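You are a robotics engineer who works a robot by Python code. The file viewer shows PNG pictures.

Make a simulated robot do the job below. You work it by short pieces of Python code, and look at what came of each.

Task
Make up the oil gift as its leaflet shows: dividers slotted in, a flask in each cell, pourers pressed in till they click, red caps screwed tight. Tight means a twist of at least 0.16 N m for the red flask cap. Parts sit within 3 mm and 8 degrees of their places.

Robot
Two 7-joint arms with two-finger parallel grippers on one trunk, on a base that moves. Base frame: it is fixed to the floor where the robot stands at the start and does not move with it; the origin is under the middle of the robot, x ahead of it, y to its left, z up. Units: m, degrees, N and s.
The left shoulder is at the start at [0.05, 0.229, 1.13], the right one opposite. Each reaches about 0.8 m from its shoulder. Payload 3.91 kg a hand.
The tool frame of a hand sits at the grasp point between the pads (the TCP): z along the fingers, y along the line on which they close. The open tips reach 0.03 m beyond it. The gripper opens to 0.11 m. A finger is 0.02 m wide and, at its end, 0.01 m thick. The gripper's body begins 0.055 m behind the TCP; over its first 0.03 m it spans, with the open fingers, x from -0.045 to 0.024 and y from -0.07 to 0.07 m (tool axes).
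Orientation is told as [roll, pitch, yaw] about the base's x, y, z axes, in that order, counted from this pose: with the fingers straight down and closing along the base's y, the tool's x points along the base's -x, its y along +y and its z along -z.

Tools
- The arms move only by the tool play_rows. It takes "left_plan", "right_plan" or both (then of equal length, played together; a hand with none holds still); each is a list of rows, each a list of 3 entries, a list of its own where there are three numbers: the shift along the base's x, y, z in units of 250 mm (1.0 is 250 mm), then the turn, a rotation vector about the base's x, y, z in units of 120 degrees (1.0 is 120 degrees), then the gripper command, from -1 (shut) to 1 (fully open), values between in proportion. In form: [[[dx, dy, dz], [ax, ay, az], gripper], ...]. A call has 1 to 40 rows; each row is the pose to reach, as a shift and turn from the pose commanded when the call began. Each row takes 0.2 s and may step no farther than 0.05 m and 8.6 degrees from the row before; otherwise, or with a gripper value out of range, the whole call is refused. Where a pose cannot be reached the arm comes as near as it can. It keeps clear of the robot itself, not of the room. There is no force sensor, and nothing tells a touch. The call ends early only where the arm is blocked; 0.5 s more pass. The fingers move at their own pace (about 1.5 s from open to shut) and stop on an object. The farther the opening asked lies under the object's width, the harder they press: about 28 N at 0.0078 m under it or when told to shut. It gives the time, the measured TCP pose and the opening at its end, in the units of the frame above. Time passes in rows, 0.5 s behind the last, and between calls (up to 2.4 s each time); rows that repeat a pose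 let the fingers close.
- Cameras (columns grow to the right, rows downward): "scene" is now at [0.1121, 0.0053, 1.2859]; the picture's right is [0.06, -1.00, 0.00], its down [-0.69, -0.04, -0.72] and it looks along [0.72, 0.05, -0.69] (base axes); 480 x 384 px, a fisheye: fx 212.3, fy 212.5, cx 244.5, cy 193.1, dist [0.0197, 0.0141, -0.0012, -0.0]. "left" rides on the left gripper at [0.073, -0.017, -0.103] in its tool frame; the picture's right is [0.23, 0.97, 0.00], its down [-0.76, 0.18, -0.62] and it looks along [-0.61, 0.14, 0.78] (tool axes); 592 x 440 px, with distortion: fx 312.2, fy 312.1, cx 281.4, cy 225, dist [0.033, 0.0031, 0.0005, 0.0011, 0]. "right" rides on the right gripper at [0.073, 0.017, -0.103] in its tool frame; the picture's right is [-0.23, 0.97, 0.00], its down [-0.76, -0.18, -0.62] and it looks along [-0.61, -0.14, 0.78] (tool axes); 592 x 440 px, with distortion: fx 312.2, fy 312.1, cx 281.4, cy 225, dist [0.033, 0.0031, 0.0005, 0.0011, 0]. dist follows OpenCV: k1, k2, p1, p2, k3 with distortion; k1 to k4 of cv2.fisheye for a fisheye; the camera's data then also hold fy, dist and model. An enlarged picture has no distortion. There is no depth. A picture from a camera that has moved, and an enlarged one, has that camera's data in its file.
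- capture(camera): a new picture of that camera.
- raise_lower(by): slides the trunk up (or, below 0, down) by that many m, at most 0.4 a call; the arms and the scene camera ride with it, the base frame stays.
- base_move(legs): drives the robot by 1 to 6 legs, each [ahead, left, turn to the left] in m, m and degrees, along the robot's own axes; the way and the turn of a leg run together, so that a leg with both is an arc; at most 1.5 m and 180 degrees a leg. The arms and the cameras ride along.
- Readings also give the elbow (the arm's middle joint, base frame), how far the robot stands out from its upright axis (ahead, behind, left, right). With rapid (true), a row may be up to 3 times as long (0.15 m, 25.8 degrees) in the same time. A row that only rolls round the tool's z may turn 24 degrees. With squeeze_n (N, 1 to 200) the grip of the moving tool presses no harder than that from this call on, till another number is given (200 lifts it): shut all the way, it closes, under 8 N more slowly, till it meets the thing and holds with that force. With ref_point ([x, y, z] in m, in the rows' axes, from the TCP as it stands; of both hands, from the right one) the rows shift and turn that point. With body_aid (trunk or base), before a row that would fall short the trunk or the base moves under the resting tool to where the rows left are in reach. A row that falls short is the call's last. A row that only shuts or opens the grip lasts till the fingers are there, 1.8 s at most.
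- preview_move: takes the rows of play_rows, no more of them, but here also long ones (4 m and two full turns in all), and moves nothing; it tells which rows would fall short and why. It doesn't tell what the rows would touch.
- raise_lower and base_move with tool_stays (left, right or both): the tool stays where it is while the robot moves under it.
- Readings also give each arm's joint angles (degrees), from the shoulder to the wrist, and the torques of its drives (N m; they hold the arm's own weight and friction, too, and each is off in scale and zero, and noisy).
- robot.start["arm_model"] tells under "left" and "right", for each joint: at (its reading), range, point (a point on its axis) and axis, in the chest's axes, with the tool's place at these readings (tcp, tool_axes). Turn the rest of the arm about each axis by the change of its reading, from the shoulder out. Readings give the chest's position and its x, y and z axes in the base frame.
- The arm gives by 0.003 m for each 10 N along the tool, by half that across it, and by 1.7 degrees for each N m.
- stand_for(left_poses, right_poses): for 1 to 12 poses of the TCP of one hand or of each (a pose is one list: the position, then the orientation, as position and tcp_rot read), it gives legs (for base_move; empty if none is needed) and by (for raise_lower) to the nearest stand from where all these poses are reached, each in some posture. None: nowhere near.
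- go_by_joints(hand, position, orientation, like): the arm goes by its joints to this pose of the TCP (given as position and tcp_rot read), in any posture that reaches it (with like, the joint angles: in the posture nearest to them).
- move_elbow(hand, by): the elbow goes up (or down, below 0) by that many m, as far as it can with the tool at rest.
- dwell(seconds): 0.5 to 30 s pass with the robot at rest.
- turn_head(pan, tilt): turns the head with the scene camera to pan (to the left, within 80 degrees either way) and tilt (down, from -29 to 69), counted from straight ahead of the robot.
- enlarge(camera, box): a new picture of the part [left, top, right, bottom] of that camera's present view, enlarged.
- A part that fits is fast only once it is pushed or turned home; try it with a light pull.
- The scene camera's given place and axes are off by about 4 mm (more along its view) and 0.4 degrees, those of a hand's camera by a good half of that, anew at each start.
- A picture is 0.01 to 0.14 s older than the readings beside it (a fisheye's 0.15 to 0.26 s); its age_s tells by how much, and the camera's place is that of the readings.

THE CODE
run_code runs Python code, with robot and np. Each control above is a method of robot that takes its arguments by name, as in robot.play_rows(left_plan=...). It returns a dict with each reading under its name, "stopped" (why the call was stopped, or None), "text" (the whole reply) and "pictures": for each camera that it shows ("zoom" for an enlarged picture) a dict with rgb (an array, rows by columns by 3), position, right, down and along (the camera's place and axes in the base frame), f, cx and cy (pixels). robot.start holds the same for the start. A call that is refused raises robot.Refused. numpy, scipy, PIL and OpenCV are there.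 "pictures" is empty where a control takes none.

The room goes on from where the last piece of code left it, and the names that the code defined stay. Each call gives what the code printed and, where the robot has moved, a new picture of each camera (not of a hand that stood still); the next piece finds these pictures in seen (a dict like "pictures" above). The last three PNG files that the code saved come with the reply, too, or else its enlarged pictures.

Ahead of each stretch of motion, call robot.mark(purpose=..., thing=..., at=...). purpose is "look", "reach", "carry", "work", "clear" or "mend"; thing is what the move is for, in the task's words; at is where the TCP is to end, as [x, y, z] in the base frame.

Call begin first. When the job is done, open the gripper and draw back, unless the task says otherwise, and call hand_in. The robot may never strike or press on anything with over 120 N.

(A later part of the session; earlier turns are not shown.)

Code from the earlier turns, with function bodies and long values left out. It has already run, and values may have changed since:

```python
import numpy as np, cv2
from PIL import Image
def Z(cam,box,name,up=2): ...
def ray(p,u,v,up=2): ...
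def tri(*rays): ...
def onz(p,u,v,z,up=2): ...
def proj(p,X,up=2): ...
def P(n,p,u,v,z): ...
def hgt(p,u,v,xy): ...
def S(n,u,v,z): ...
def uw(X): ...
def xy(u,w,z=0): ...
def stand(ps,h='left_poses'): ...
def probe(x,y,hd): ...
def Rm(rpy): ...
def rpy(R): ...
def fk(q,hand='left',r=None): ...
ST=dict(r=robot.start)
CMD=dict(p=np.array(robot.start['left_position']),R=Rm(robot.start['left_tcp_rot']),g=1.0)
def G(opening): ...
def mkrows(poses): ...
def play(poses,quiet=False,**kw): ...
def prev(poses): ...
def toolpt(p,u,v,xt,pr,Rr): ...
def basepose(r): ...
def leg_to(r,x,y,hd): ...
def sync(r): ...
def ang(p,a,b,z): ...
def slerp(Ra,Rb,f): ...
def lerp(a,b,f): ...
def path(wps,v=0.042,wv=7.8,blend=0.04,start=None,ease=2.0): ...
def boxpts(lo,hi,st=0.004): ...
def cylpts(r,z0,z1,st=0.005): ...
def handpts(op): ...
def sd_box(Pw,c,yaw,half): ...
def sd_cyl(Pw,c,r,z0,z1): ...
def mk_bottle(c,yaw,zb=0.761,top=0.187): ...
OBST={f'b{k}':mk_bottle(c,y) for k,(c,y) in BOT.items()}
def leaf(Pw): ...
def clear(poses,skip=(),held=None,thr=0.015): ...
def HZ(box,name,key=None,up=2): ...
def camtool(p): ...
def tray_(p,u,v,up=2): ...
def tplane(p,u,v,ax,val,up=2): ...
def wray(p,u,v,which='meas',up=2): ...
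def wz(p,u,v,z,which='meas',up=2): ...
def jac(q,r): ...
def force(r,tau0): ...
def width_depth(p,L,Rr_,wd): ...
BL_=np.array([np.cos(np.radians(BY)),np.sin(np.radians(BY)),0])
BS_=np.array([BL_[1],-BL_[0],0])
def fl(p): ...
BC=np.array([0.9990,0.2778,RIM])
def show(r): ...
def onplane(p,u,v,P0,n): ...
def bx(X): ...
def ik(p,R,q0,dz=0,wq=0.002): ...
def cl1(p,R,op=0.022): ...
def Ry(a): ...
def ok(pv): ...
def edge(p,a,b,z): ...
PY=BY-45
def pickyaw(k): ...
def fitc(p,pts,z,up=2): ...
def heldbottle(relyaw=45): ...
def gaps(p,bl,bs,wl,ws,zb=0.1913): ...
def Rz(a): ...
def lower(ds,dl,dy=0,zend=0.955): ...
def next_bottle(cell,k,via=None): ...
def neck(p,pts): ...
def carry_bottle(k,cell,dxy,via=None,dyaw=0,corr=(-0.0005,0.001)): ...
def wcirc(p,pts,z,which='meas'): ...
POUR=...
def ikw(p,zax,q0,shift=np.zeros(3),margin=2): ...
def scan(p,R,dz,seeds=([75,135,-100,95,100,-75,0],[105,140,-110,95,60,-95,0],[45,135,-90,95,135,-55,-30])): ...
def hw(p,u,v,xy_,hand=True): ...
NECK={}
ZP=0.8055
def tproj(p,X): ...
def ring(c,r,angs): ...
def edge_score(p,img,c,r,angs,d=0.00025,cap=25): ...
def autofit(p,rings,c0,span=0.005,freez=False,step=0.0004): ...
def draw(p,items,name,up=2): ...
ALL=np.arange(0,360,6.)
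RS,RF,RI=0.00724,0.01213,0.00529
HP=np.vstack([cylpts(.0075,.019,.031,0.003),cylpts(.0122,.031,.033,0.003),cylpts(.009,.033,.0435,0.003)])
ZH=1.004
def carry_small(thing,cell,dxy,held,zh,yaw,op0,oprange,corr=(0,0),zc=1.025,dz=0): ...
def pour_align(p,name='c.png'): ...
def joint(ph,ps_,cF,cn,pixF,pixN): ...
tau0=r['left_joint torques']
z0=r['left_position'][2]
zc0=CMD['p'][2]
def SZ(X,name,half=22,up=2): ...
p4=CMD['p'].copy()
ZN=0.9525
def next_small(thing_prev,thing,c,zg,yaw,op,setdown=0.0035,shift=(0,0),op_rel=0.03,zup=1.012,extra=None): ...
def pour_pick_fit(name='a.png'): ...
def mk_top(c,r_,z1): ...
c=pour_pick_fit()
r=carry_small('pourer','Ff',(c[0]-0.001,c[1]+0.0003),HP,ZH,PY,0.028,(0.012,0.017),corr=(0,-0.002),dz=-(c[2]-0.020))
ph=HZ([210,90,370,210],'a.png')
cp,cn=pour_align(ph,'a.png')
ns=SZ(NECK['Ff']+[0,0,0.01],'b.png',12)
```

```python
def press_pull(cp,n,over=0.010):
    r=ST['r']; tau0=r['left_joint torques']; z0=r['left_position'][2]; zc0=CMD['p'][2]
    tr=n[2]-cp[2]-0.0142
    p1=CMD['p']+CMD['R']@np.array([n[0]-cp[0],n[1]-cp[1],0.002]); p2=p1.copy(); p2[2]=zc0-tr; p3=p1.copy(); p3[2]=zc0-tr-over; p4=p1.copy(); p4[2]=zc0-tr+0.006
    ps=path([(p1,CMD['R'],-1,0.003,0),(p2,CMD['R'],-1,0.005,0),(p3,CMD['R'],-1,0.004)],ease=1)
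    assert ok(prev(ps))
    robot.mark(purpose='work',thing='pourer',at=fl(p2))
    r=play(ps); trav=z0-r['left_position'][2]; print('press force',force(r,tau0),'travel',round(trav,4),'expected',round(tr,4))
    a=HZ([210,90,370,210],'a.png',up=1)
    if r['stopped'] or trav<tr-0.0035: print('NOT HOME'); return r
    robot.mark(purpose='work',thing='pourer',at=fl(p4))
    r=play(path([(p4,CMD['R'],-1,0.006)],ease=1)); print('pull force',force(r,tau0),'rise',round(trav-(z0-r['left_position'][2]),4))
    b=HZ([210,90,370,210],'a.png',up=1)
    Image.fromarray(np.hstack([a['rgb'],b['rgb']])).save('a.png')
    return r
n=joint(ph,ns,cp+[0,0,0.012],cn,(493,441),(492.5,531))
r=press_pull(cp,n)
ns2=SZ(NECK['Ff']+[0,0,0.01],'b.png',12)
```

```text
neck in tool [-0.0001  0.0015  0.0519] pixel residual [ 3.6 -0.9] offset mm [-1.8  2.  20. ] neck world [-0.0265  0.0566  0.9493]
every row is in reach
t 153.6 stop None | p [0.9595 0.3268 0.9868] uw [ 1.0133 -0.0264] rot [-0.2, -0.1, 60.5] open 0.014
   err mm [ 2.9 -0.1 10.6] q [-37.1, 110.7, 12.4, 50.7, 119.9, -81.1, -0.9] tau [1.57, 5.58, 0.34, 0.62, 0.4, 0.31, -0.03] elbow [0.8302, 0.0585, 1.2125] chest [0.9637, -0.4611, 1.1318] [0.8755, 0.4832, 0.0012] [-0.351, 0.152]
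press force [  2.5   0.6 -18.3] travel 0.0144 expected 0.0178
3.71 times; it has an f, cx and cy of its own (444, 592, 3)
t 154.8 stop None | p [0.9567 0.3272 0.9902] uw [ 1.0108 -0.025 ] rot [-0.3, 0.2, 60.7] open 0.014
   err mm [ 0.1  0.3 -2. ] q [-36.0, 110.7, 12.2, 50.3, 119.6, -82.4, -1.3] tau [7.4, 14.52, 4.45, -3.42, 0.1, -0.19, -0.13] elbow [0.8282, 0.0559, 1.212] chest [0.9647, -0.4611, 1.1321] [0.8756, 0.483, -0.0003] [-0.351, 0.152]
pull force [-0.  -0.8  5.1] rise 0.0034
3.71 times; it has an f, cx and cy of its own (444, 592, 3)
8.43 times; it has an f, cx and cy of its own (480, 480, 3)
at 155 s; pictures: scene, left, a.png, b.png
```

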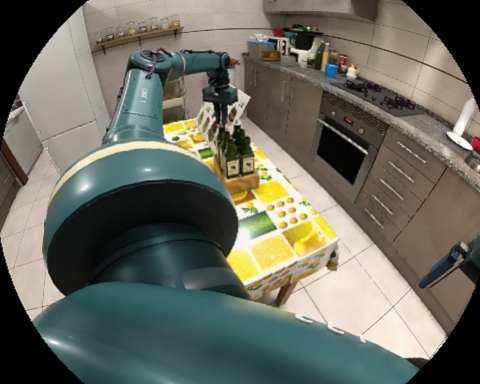

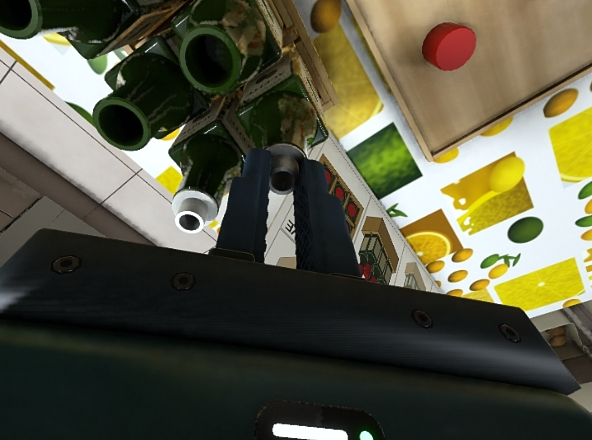

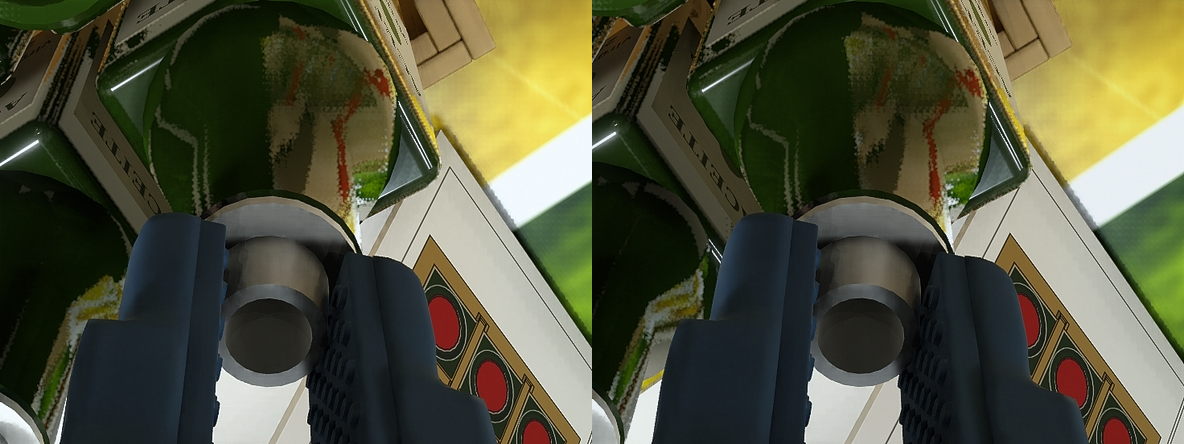

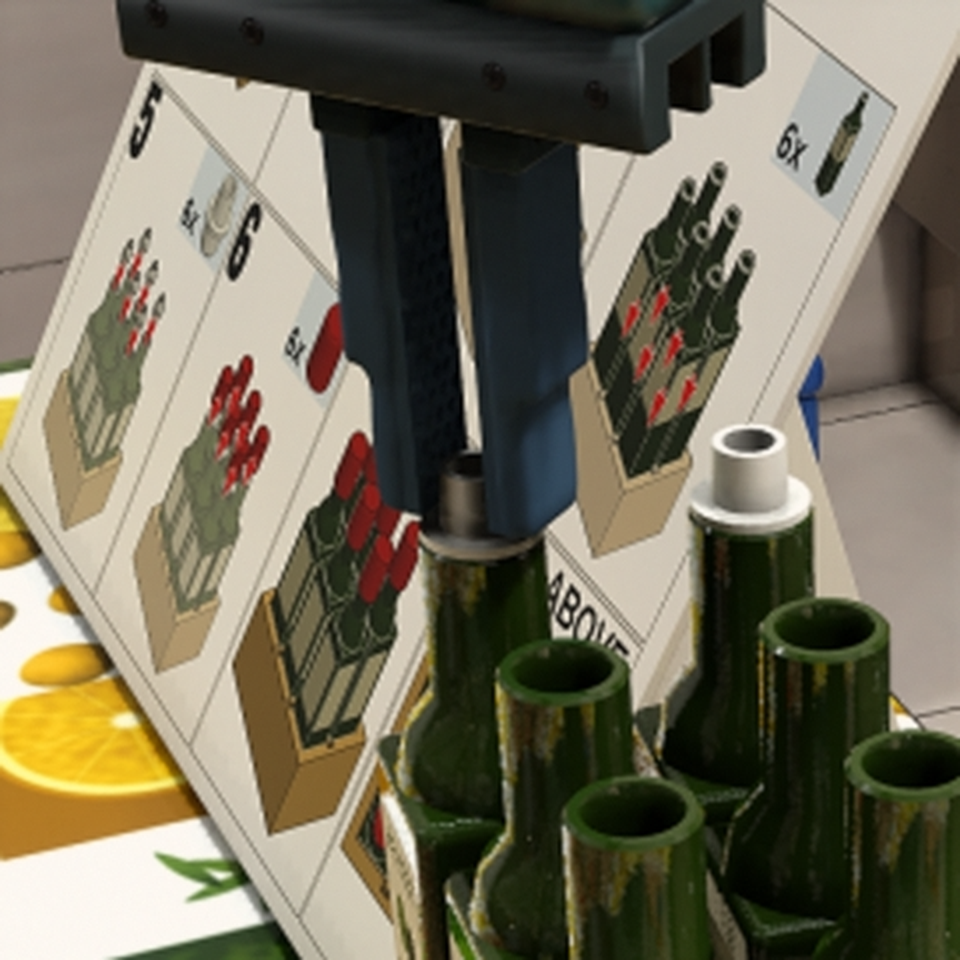

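```python
OBST['topFf']=mk_top(NECK['Ff'],0.0122,0.967)
r=next_small('pourer','pourer',POUR['f']+[-0.0003,-0.001,0],ZP,85,0.034,shift=(0.0018,-0.001),setdown=0.0045)
c=pour_pick_fit()
```

```text
rows 14 clearance {('fing', 'topFf'): (0.0146, 1)}
every row is in reach
t 159.5 stop None | p [0.6618 0.1763 0.8077] uw [ 0.6819 -0.0643] rot [0.1, -0.1, 84.9] open 0.0341
   err mm [-0.4 -0.2  2.2] q [49.0, 117.6, -109.6, 79.8, 130.4, -42.6, -3.7] tau [-3.81, 10.16, 2.7, -2.26, -0.03, -0.01, -0.02] elbow [0.6749, -0.0329, 1.2076] chest [0.9638, -0.4607, 1.1293] [0.8756, 0.483, 0.0] [-0.351, 0.152]
3.71 times; it has an f, cx and cy of its own (444, 592, 3)
pourer in tool [ 0.001  -0.0029  0.0209] 23.2 expected z 0.0227
at 160 s; pictures: scene, left, a.png
```

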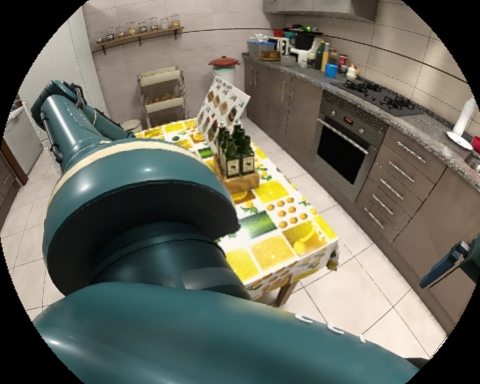

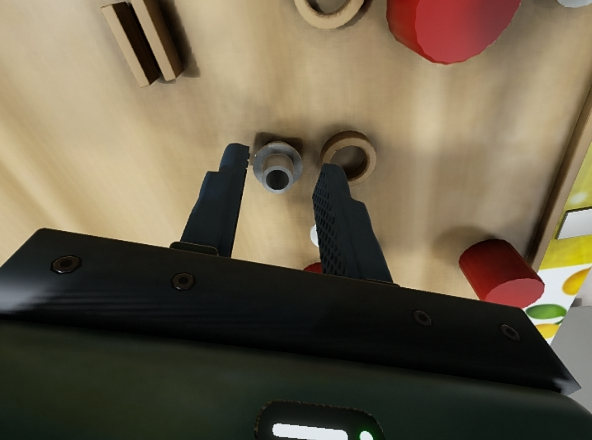

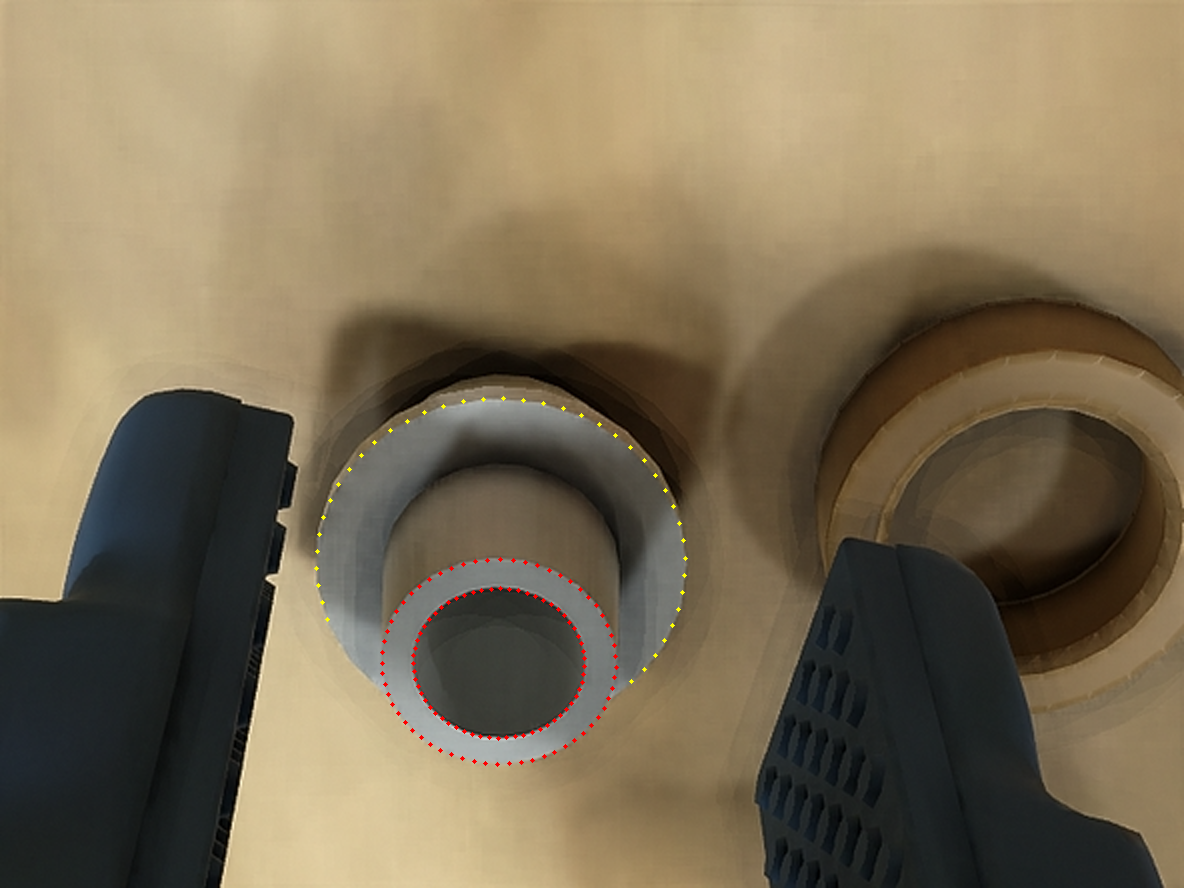

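```python
def pour_align(p,name='c.png'):
    zt=0.5*(p['meas'][0][2]-ZN)+0.5*(p['cmd'][0][2]-0.0012-ZN)
    cp,s1=autofit(p,[(0,RI,ALL)],[0.0005,0,0.0200],span=0.004,freez=True)
    arc=np.arange(-70,71,4.)
    cn,s2=autofit(p,[(0,0.00976,arc),(0.0005,0.0127,np.arange(-80,81,4.))],[0,0,zt],span=0.005)
    draw(p,[(cp,RI,ALL,(255,0,0)),(cn,0.00976,arc,(255,255,0)),(cn+[0,0,0.0005],0.0127,arc,(0,255,255))],name)
    print('pourer',cp,s1,'neck',cn,s2,'offset mm',((cn-cp)[:2]*1000).round(1)); return cp,cn
r=carry_small('pourer','Bm',(c[0]-0.0005,c[1]+0.0003),HP,ZH,PY,0.028,(0.012,0.017),corr=(-0.0005,-0.0015),dz=-(c[2]-0.020))
ph=HZ([210,90,370,210],'a.png'); cp,cn=pour_align(ph,'a.png')
ns=SZ(NECK['Bm']+[0,0,0.01],'b.png',12)
```

```text
rows 17 clearance {('held', 'inBm'): (0.0087, 17)}
every row is in reach
t 160.2 stop None | p [0.6665 0.1779 0.8062] uw [ 0.6868 -0.0644] rot [0.2, -0.1, 84.9] open 0.0142
   err mm [1.8 2.2 1.6] q [48.6, 117.4, -109.3, 80.3, 130.1, -42.3, -3.0] tau [-3.11, 9.62, 2.39, -2.74, 0.1, -0.11, -0.11] elbow [0.6748, -0.033, 1.2084] chest [0.9638, -0.4607, 1.1293] [0.8756, 0.483, 0.0] [-0.351, 0.152]
t 163.8 stop None | p [1.0232 0.2878 1.005 ] uw [ 1.0595 -0.0851] rot [-0.3, -0.1, 60.5] open 0.0142
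   err mm [1.5 0.8 1. ] q [-32.0, 115.7, 10.0, 62.8, 121.0, -79.6, 11.1] tau [7.02, 11.12, 3.81, -3.0, 0.09, -0.02, -0.11] elbow [0.8431, 0.0484, 1.2373] chest [0.9649, -0.4602, 1.1306] [0.8756, 0.483, 0.0] [-0.351, 0.152]
3.71 times; it has an f, cx and cy of its own (444, 592, 3)
pourer [ 0.0011 -0.0005  0.0197] 22.8 neck [ 0.0001 -0.0006  0.0514] 16.4 offset mm [-1.  -0.1]
8.43 times; it has an f, cx and cy of its own (480, 480, 3)
at 164 s; pictures: scene, left, a.png, b.png
```

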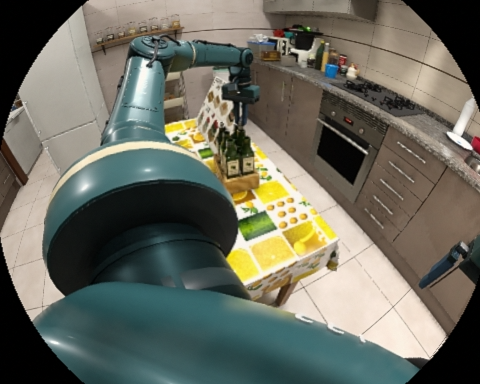

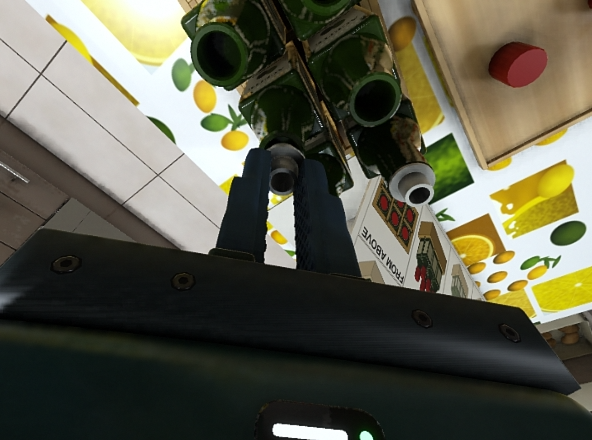

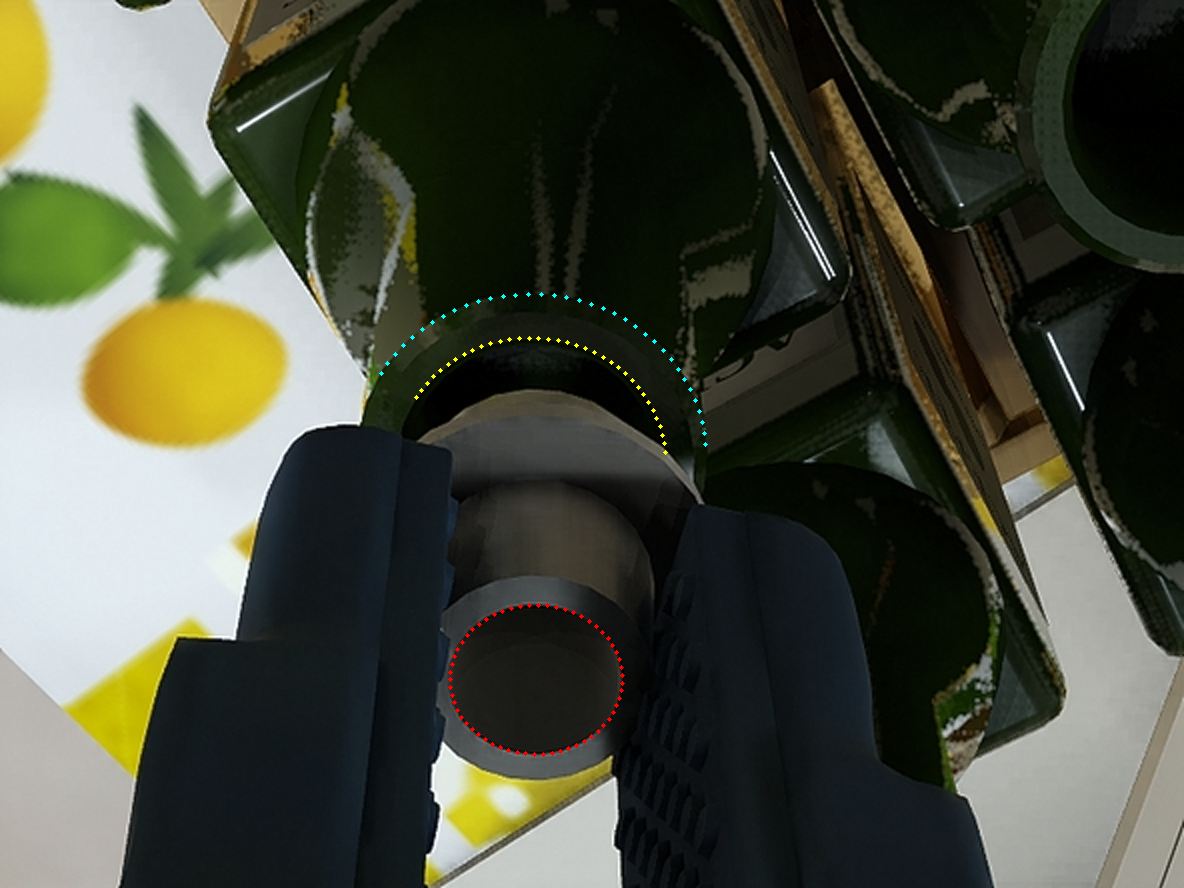

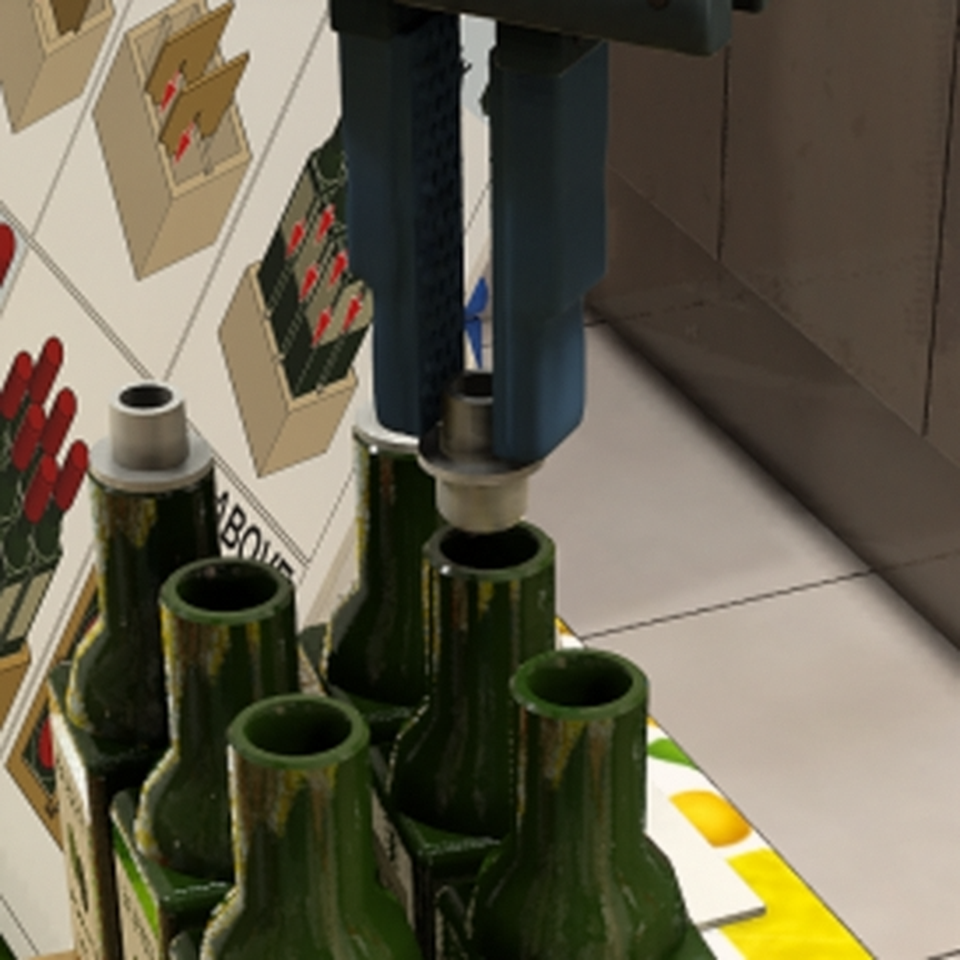

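```python
n=joint(ph,ns,cp+[0,0,0.012],cn,(481,447),(488,549))
n=(n+cn)/2
r=press_pull(cp,n)
ns2=SZ(NECK['Bm']+[0,0,0.01],'b.png',12)
```

```text
neck in tool [-0.001  -0.0004  0.0537] pixel residual [-1.3  0.1] offset mm [-2.1  0.2 22. ] neck world [0.0272 0.0035 0.9513]
every row is in reach
t 165.6 stop None | p [1.0249 0.2874 0.9877] uw [ 1.061 -0.086] rot [0.0, -0.6, 60.6] open 0.0142
   err mm [ 2.5 -1.  12.4] q [-34.9, 115.1, 10.8, 63.0, 120.9, -76.9, 11.3] tau [0.53, 4.08, -0.52, 1.11, 0.34, 0.46, -0.04] elbow [0.844, 0.0521, 1.2301] chest [0.9633, -0.4631, 1.1307] [0.8755, 0.4832, 0.0016] [-0.351, 0.152]
press force [  2.8   0.9 -21.5] travel 0.0173 expected 0.0187
3.71 times; it has an f, cx and cy of its own (444, 592, 3)
t 166.9 stop None | p [1.0232 0.2887 0.9897] uw [ 1.0598 -0.0842] rot [-0.2, 0.1, 60.6] open 0.0142
   err mm [ 0.8  0.3 -1.6] q [-34.1, 115.1, 10.7, 62.9, 120.9, -78.0, 11.2] tau [8.61, 13.37, 5.08, -3.54, 0.06, -0.1, -0.08] elbow [0.843, 0.053, 1.2346] chest [0.964, -0.4602, 1.1312] [0.8756, 0.483, -0.0003] [-0.351, 0.152]
pull force [-0.1 -0.4  5.5] rise 0.002
3.71 times; it has an f, cx and cy of its own (444, 592, 3)
8.43 times; it has an f, cx and cy of its own (480, 480, 3)
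at 167 s; pictures: scene, left, a.png, b.png
```

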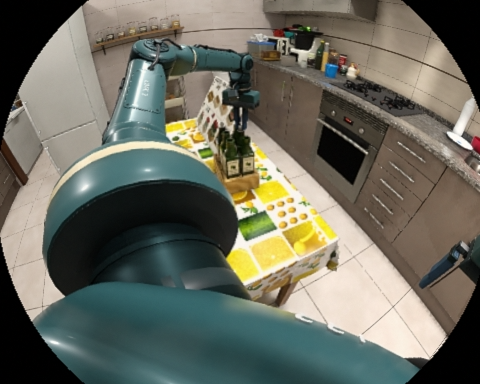

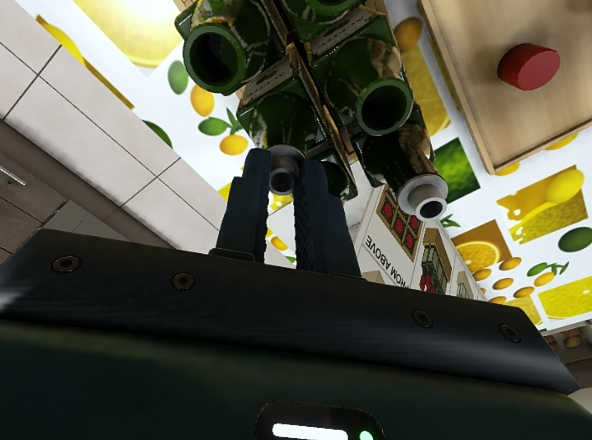

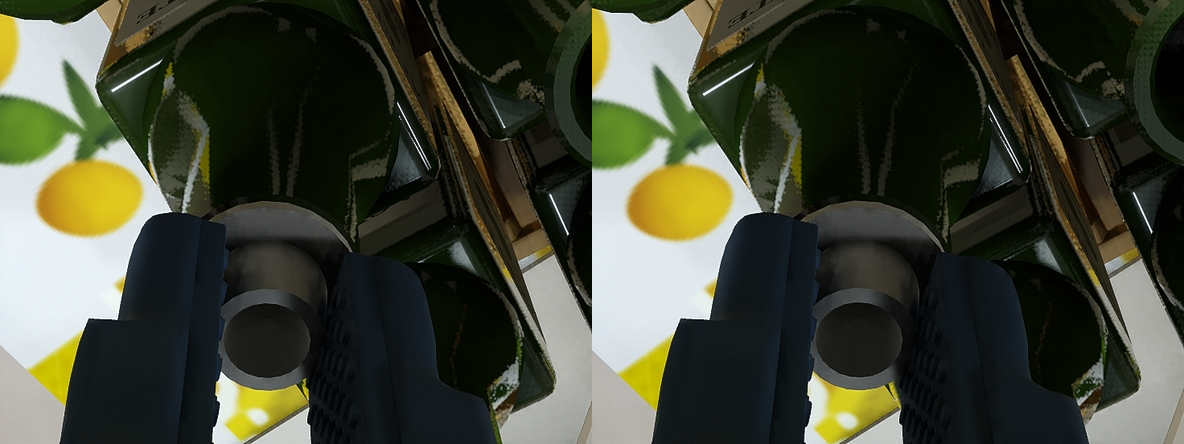

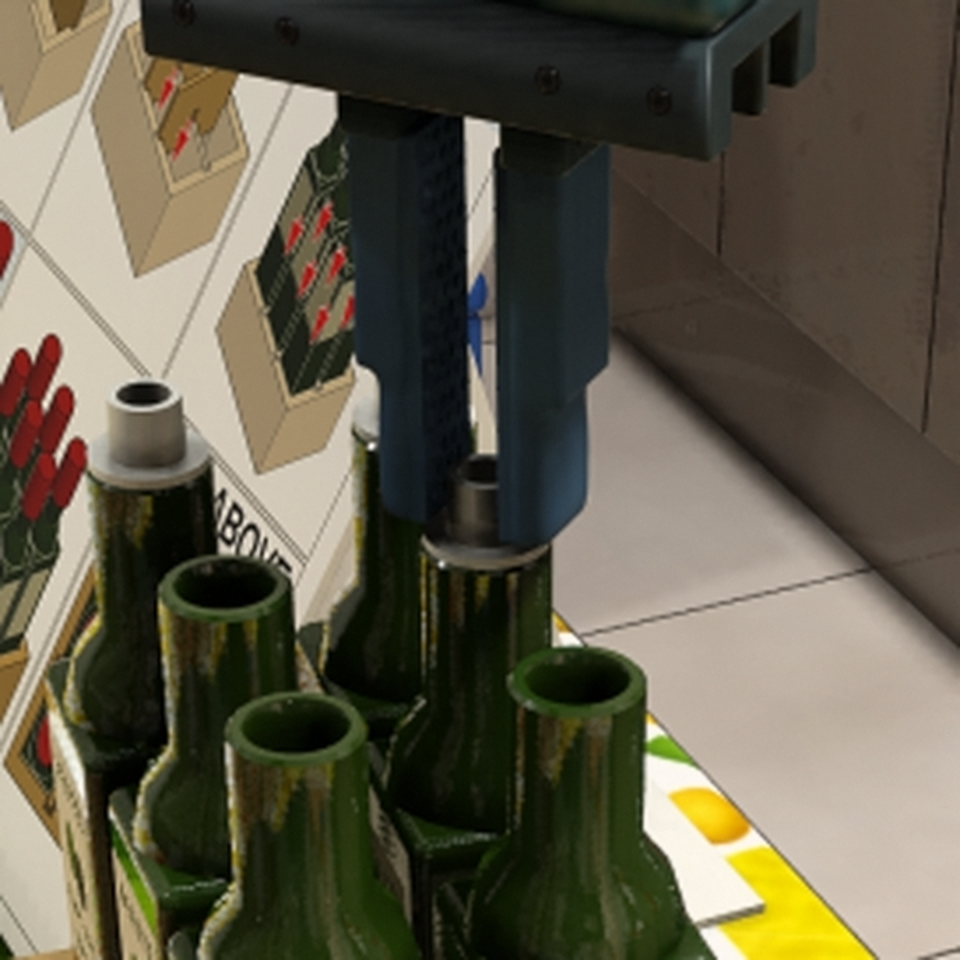

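```python
OBST['topBm']=mk_top(NECK['Bm'],0.0122,0.967)
r=next_small('pourer','pourer',POUR['e']+[0.001,-0.0005,0],ZP-0.0005,90,0.034,shift=(0,-0.0005),setdown=0.004)
c=pour_pick_fit()
```

```text
rows 15 clearance {('fing', 'topBm'): (0.0144, 1)}
every row is in reach
t 171.7 stop None | p [0.6269 0.2147 0.8072] uw [ 0.6624 -0.0161] rot [0.0, 0.1, 90.2] open 0.034
   err mm [-0.4 -0.4  2.2] q [53.4, 110.7, -115.9, 61.9, 140.6, -49.4, -10.7] tau [-3.4, 9.51, 1.59, -3.03, 0.05, -0.01, -0.02] elbow [0.6855, -0.0136, 1.1804] chest [0.9638, -0.4601, 1.1319] [0.8756, 0.483, 0.0] [-0.351, 0.152]
3.71 times; it has an f, cx and cy of its own (444, 592, 3)
pourer in tool [ 0.0002 -0.0013  0.0212] 23.8 expected z 0.0222
at 172 s; pictures: scene, left, a.png
```

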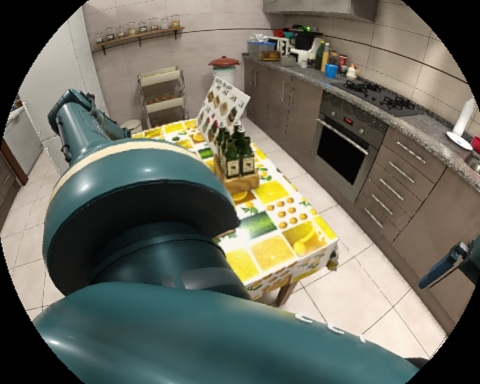

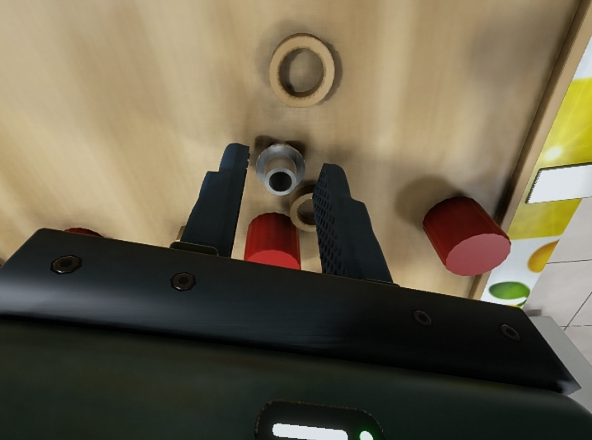

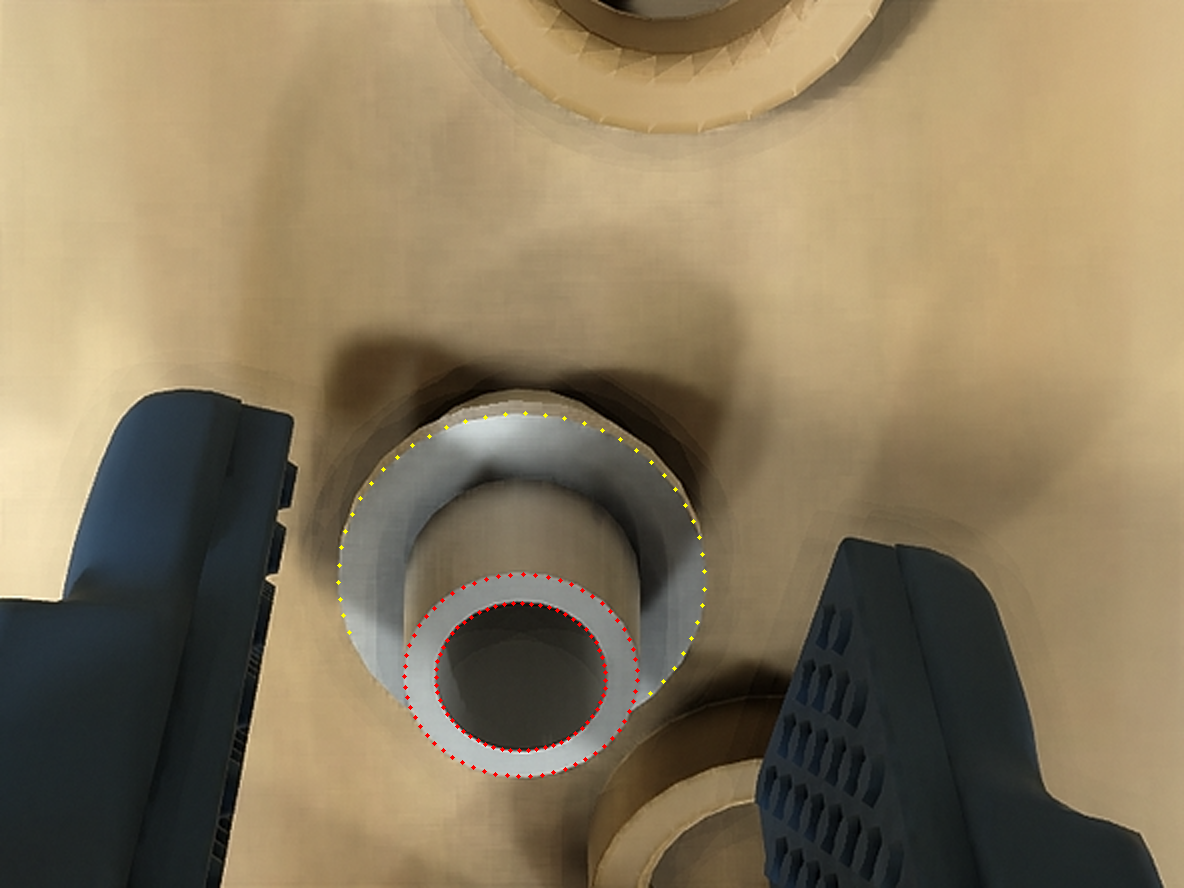

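```python
capA_view=HZ([400,170,560,290],'c.png'); print('capA',wcirc(capA_view,[(340,600),(812,530),(560,780),(620,420)],0.790))
r=carry_small('pourer','Fm',(0,c[1]+0.0004),HP,ZH,PY,0.028,(0.012,0.017),corr=(-0.0008,-0.001),dz=-(c[2]-0.020))
ph=HZ([210,90,370,210],'a.png'); cp,cn=pour_align(ph,'a.png')
ns=SZ(NECK['Fm']+[0,0,0.01],'b.png',12)
```

```text
3.72 times; it has an f, cx and cy of its own (444, 592, 3)
capA (array([0.5191, 0.2312, 0.79  ]), 0.01747)
rows 16 clearance {('held', 'inFm'): (0.0087, 16)}
every row is in reach
t 172.4 stop None | p [0.6277 0.2149 0.8043] uw [ 0.6633 -0.0162] rot [0.1, 0.1, 90.2] open 0.014
   err mm [-0.5 -0.2  0.5] q [53.4, 110.5, -116.0, 62.0, 140.6, -49.1, -10.5] tau [-2.8, 8.92, 1.27, -3.24, 0.03, -0.05, -0.1] elbow [0.6855, -0.0136, 1.1804] chest [0.964, -0.4604, 1.132] [0.8756, 0.483, 0.0] [-0.351, 0.152]
t 175.8 stop None | p [0.9715 0.2752 1.0043] uw [ 1.0066 -0.0789] rot [-0.3, 0.1, 60.4] open 0.0139
   err mm [1.  1.1 0.3] q [-10.5, 109.0, -4.1, 70.4, 113.2, -82.7, 11.4] tau [5.83, 14.41, 4.46, -1.65, 0.07, -0.02, -0.07] elbow [0.79, 0.0374, 1.2267] chest [0.9645, -0.4599, 1.1313] [0.8756, 0.483, -0.0001] [-0.351, 0.152]
3.71 times; it has an f, cx and cy of its own (444, 592, 3)
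pourer [ 0.0005 -0.0005  0.0192] 24.2 neck [ 0.0024 -0.0012  0.051 ] 22.2 offset mm [ 1.8 -0.6]
8.43 times; it has an f, cx and cy of its own (480, 480, 3)
at 176 s; pictures: scene, left, c.png, a.png, b.png
```

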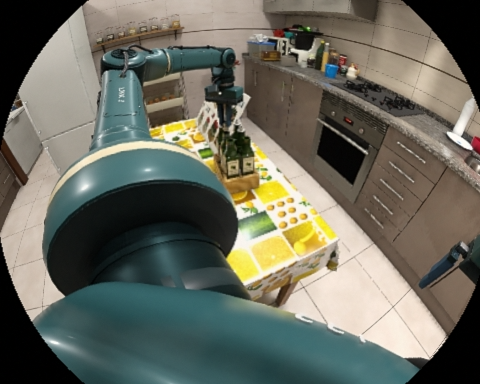

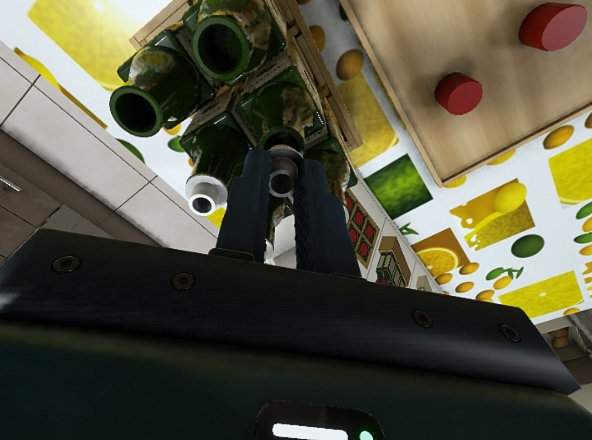

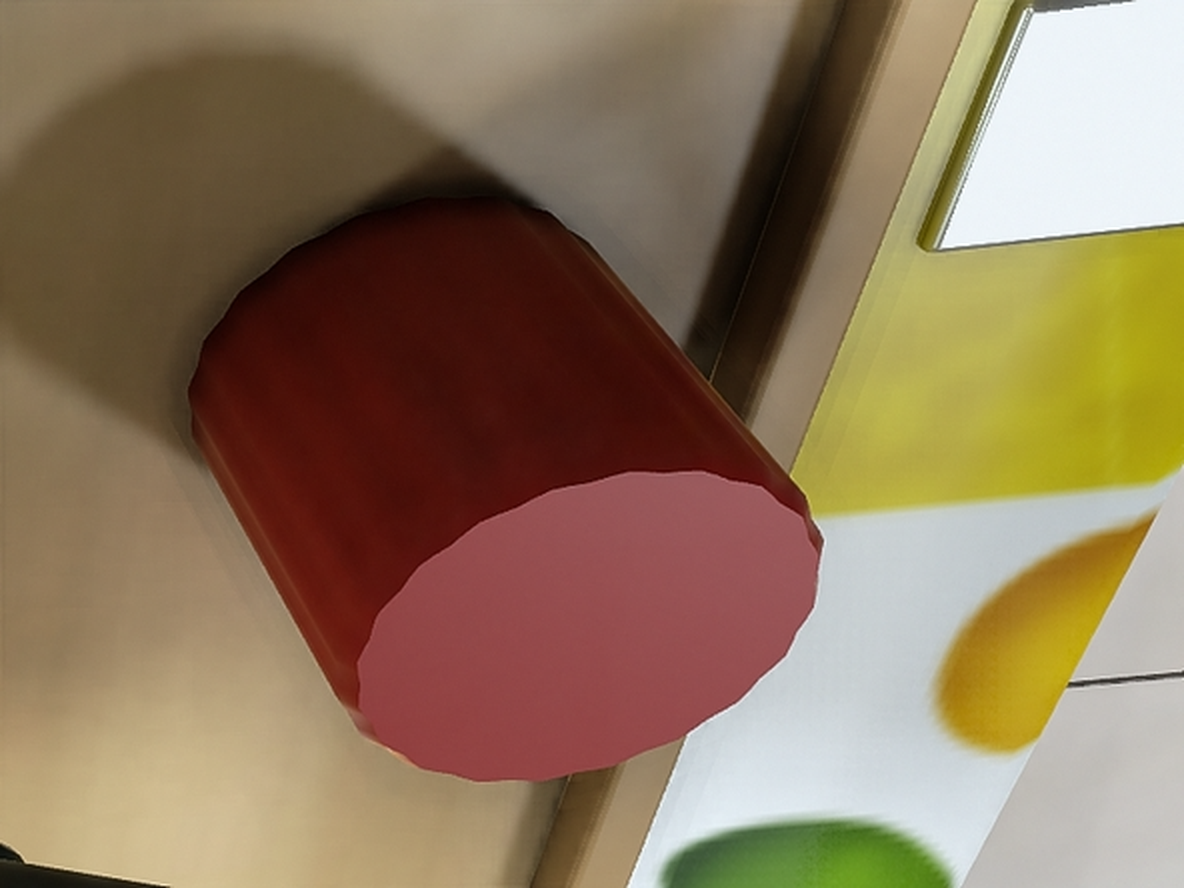

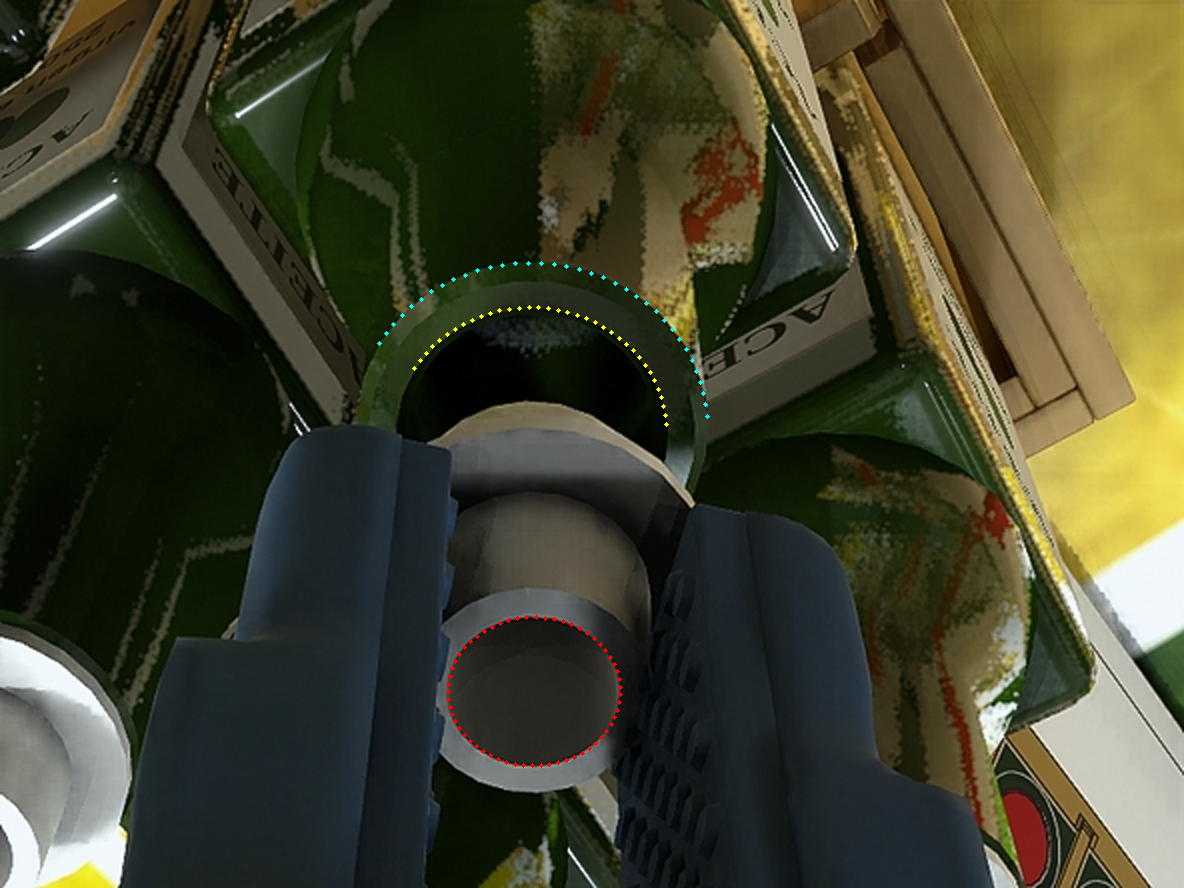

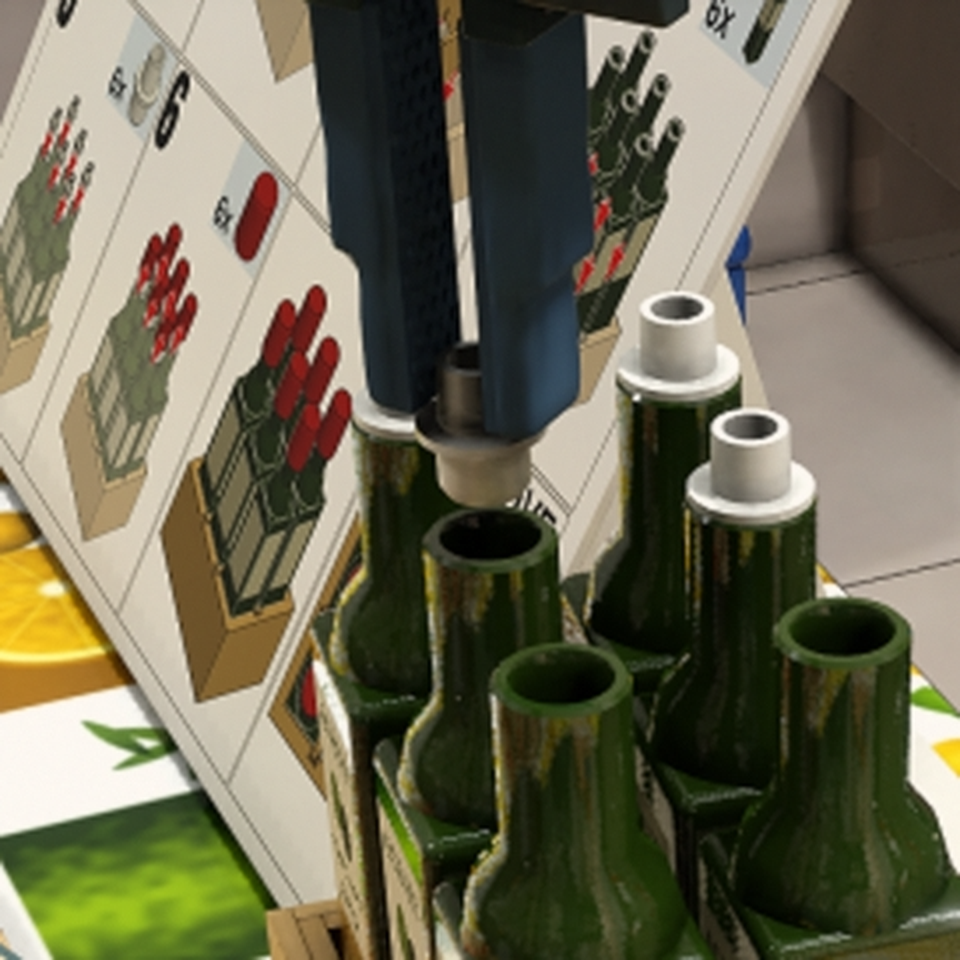

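```python
topA=[(357,668),(480,522),(625,472),(760,485),(820,570),(780,660),(680,738),(530,780),(400,757)]
botA=[(188,395),(235,300),(370,212),(470,196),(548,210)]
for z in (0.788,0.790,0.792): print('capA',wcirc(capA_view,topA,z))
for z in (0.759,0.761,0.763): print('capA bottom',wcirc(capA_view,botA,z))
n=joint(ph,ns,cp+[0,0,0.012],cn,(479,422),(489,539))
n=(n+cn)/2
r=press_pull(cp,n,over=0.009)
ns2=SZ(NECK['Fm']+[0,0,0.01],'b.png',12)
```

```text
capA (array([0.5146, 0.2337, 0.788 ]), 0.01587)
capA (array([0.5167, 0.2323, 0.79  ]), 0.01562)
capA (array([0.5188, 0.2308, 0.792 ]), 0.01536)
capA bottom (array([0.5175, 0.2317, 0.759 ]), 0.01667)
capA bottom (array([0.5192, 0.2305, 0.761 ]), 0.01645)
capA bottom (array([0.5209, 0.2293, 0.763 ]), 0.01623)
neck in tool [ 0.0005 -0.0007  0.0551] pixel residual [-1.   0.1] offset mm [-0.  -0.2 23.9] neck world [-0.0269  0.0036  0.9492]
every row is in reach
t 177.5 stop None | p [0.9717 0.2733 0.9879] uw [ 1.0062 -0.0808] rot [-0.2, -0.5, 60.3] open 0.0139
   err mm [ 1.3  0.2 12.6] q [-10.4, 107.1, -5.1, 71.8, 111.4, -80.4, 12.3] tau [-0.29, 5.31, -0.38, 0.62, 0.08, 0.48, -0.05] elbow [0.785, 0.0416, 1.2169] chest [0.9641, -0.4639, 1.1321] [0.8755, 0.4831, 0.0014] [-0.351, 0.152]
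press force [  2.4   2.  -21.8] travel 0.0164 expected 0.0197
3.71 times; it has an f, cx and cy of its own (444, 592, 3)
t 178.5 stop None | p [0.9713 0.2738 0.988 ] uw [ 1.006  -0.0802] rot [-0.3, 0.0, 60.3] open 0.0139
   err mm [ 0.9  0.7 -2.3] q [-9.8, 107.2, -5.3, 71.9, 111.4, -81.2, 12.3] tau [6.02, 15.87, 5.42, -2.32, 0.11, -0.32, -0.11] elbow [0.785, 0.0416, 1.2169] chest [0.9633, -0.4592, 1.1304] [0.8756, 0.483, -0.0002] [-0.351, 0.152]
pull force [-1.1 -1.1  3.5] rise 0.0001
3.71 times; it has an f, cx and cy of its own (444, 592, 3)
8.43 times; it has an f, cx and cy of its own (480, 480, 3)
at 179 s; pictures: scene, left, a.png, b.png
```

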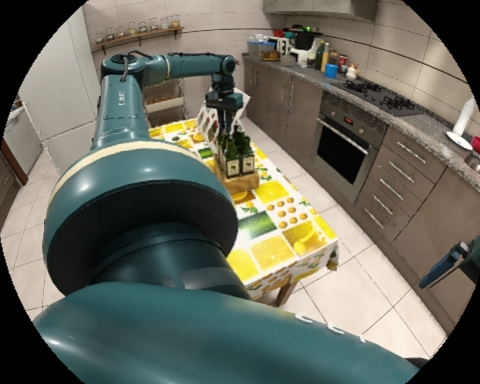

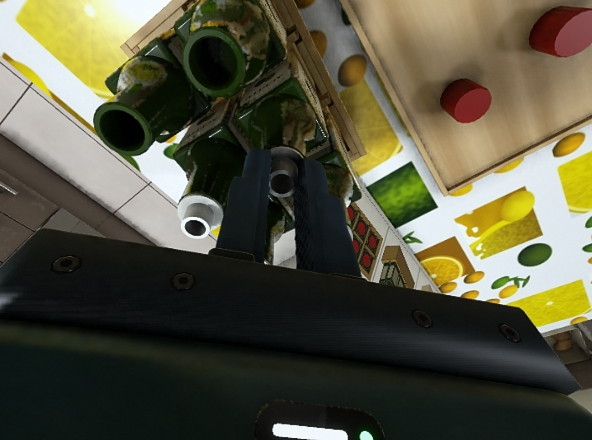

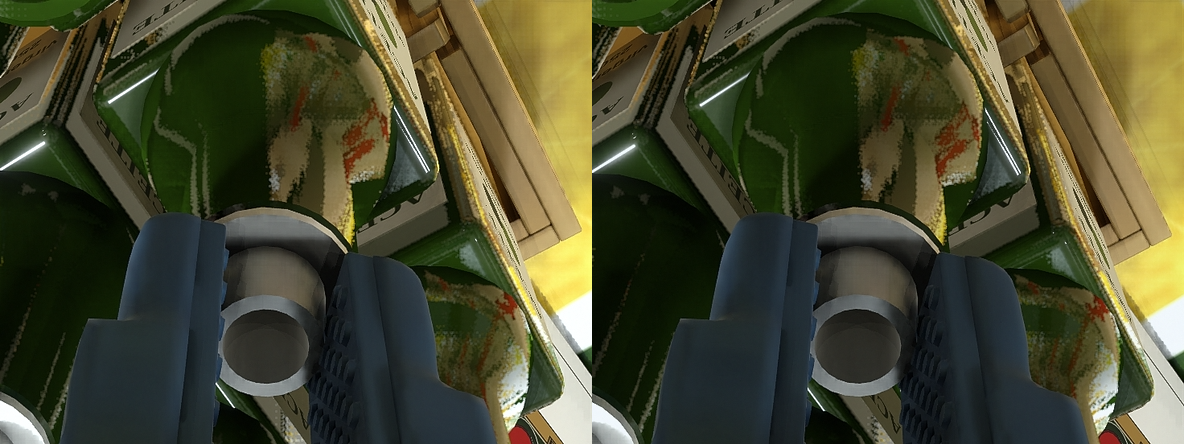

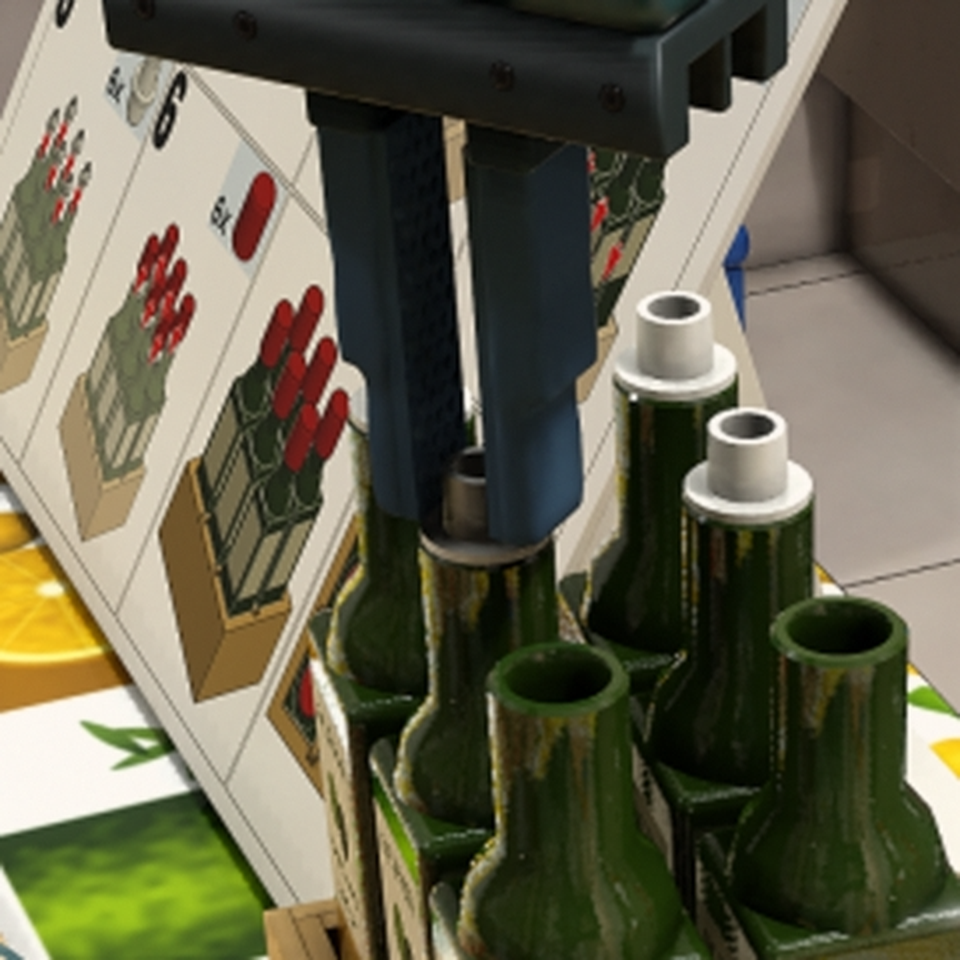

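```python
tau0=[5.83, 14.41, 4.46, -1.65, 0.07, -0.02, -0.07]
p4=CMD['p'].copy(); p4[2]=0.9945
robot.mark(purpose='work',thing='pourer',at=fl(p4))
r=play(path([(p4,CMD['R'],-1,0.004)],ease=1)); print(force(r,tau0))
b=HZ([210,90,370,210],'a.png',up=1)
ns2=SZ(NECK['Fm']+[0,0,0.01],'b.png',12,up=1)
```

```text
t 179.5 stop None | p [0.9691 0.274  0.9922] uw [ 1.004  -0.0792] rot [-0.3, 0.1, 60.3] open 0.0139
   err mm [-1.3  0.9 -2.3] q [-9.3, 107.5, -5.3, 71.8, 111.6, -81.8, 12.2] tau [6.39, 16.59, 6.03, -2.3, 0.07, -0.07, -0.08] elbow [0.783, 0.0416, 1.2181] chest [0.9633, -0.4589, 1.1307] [0.8756, 0.483, -0.0003] [-0.351, 0.152]
[-0.2 -0.1  4.6]
3.71 times; it has an f, cx and cy of its own (444, 592, 3)
8.43 times; it has an f, cx and cy of its own (480, 480, 3)
at 180 s; pictures: scene, left, a.png, b.png
```

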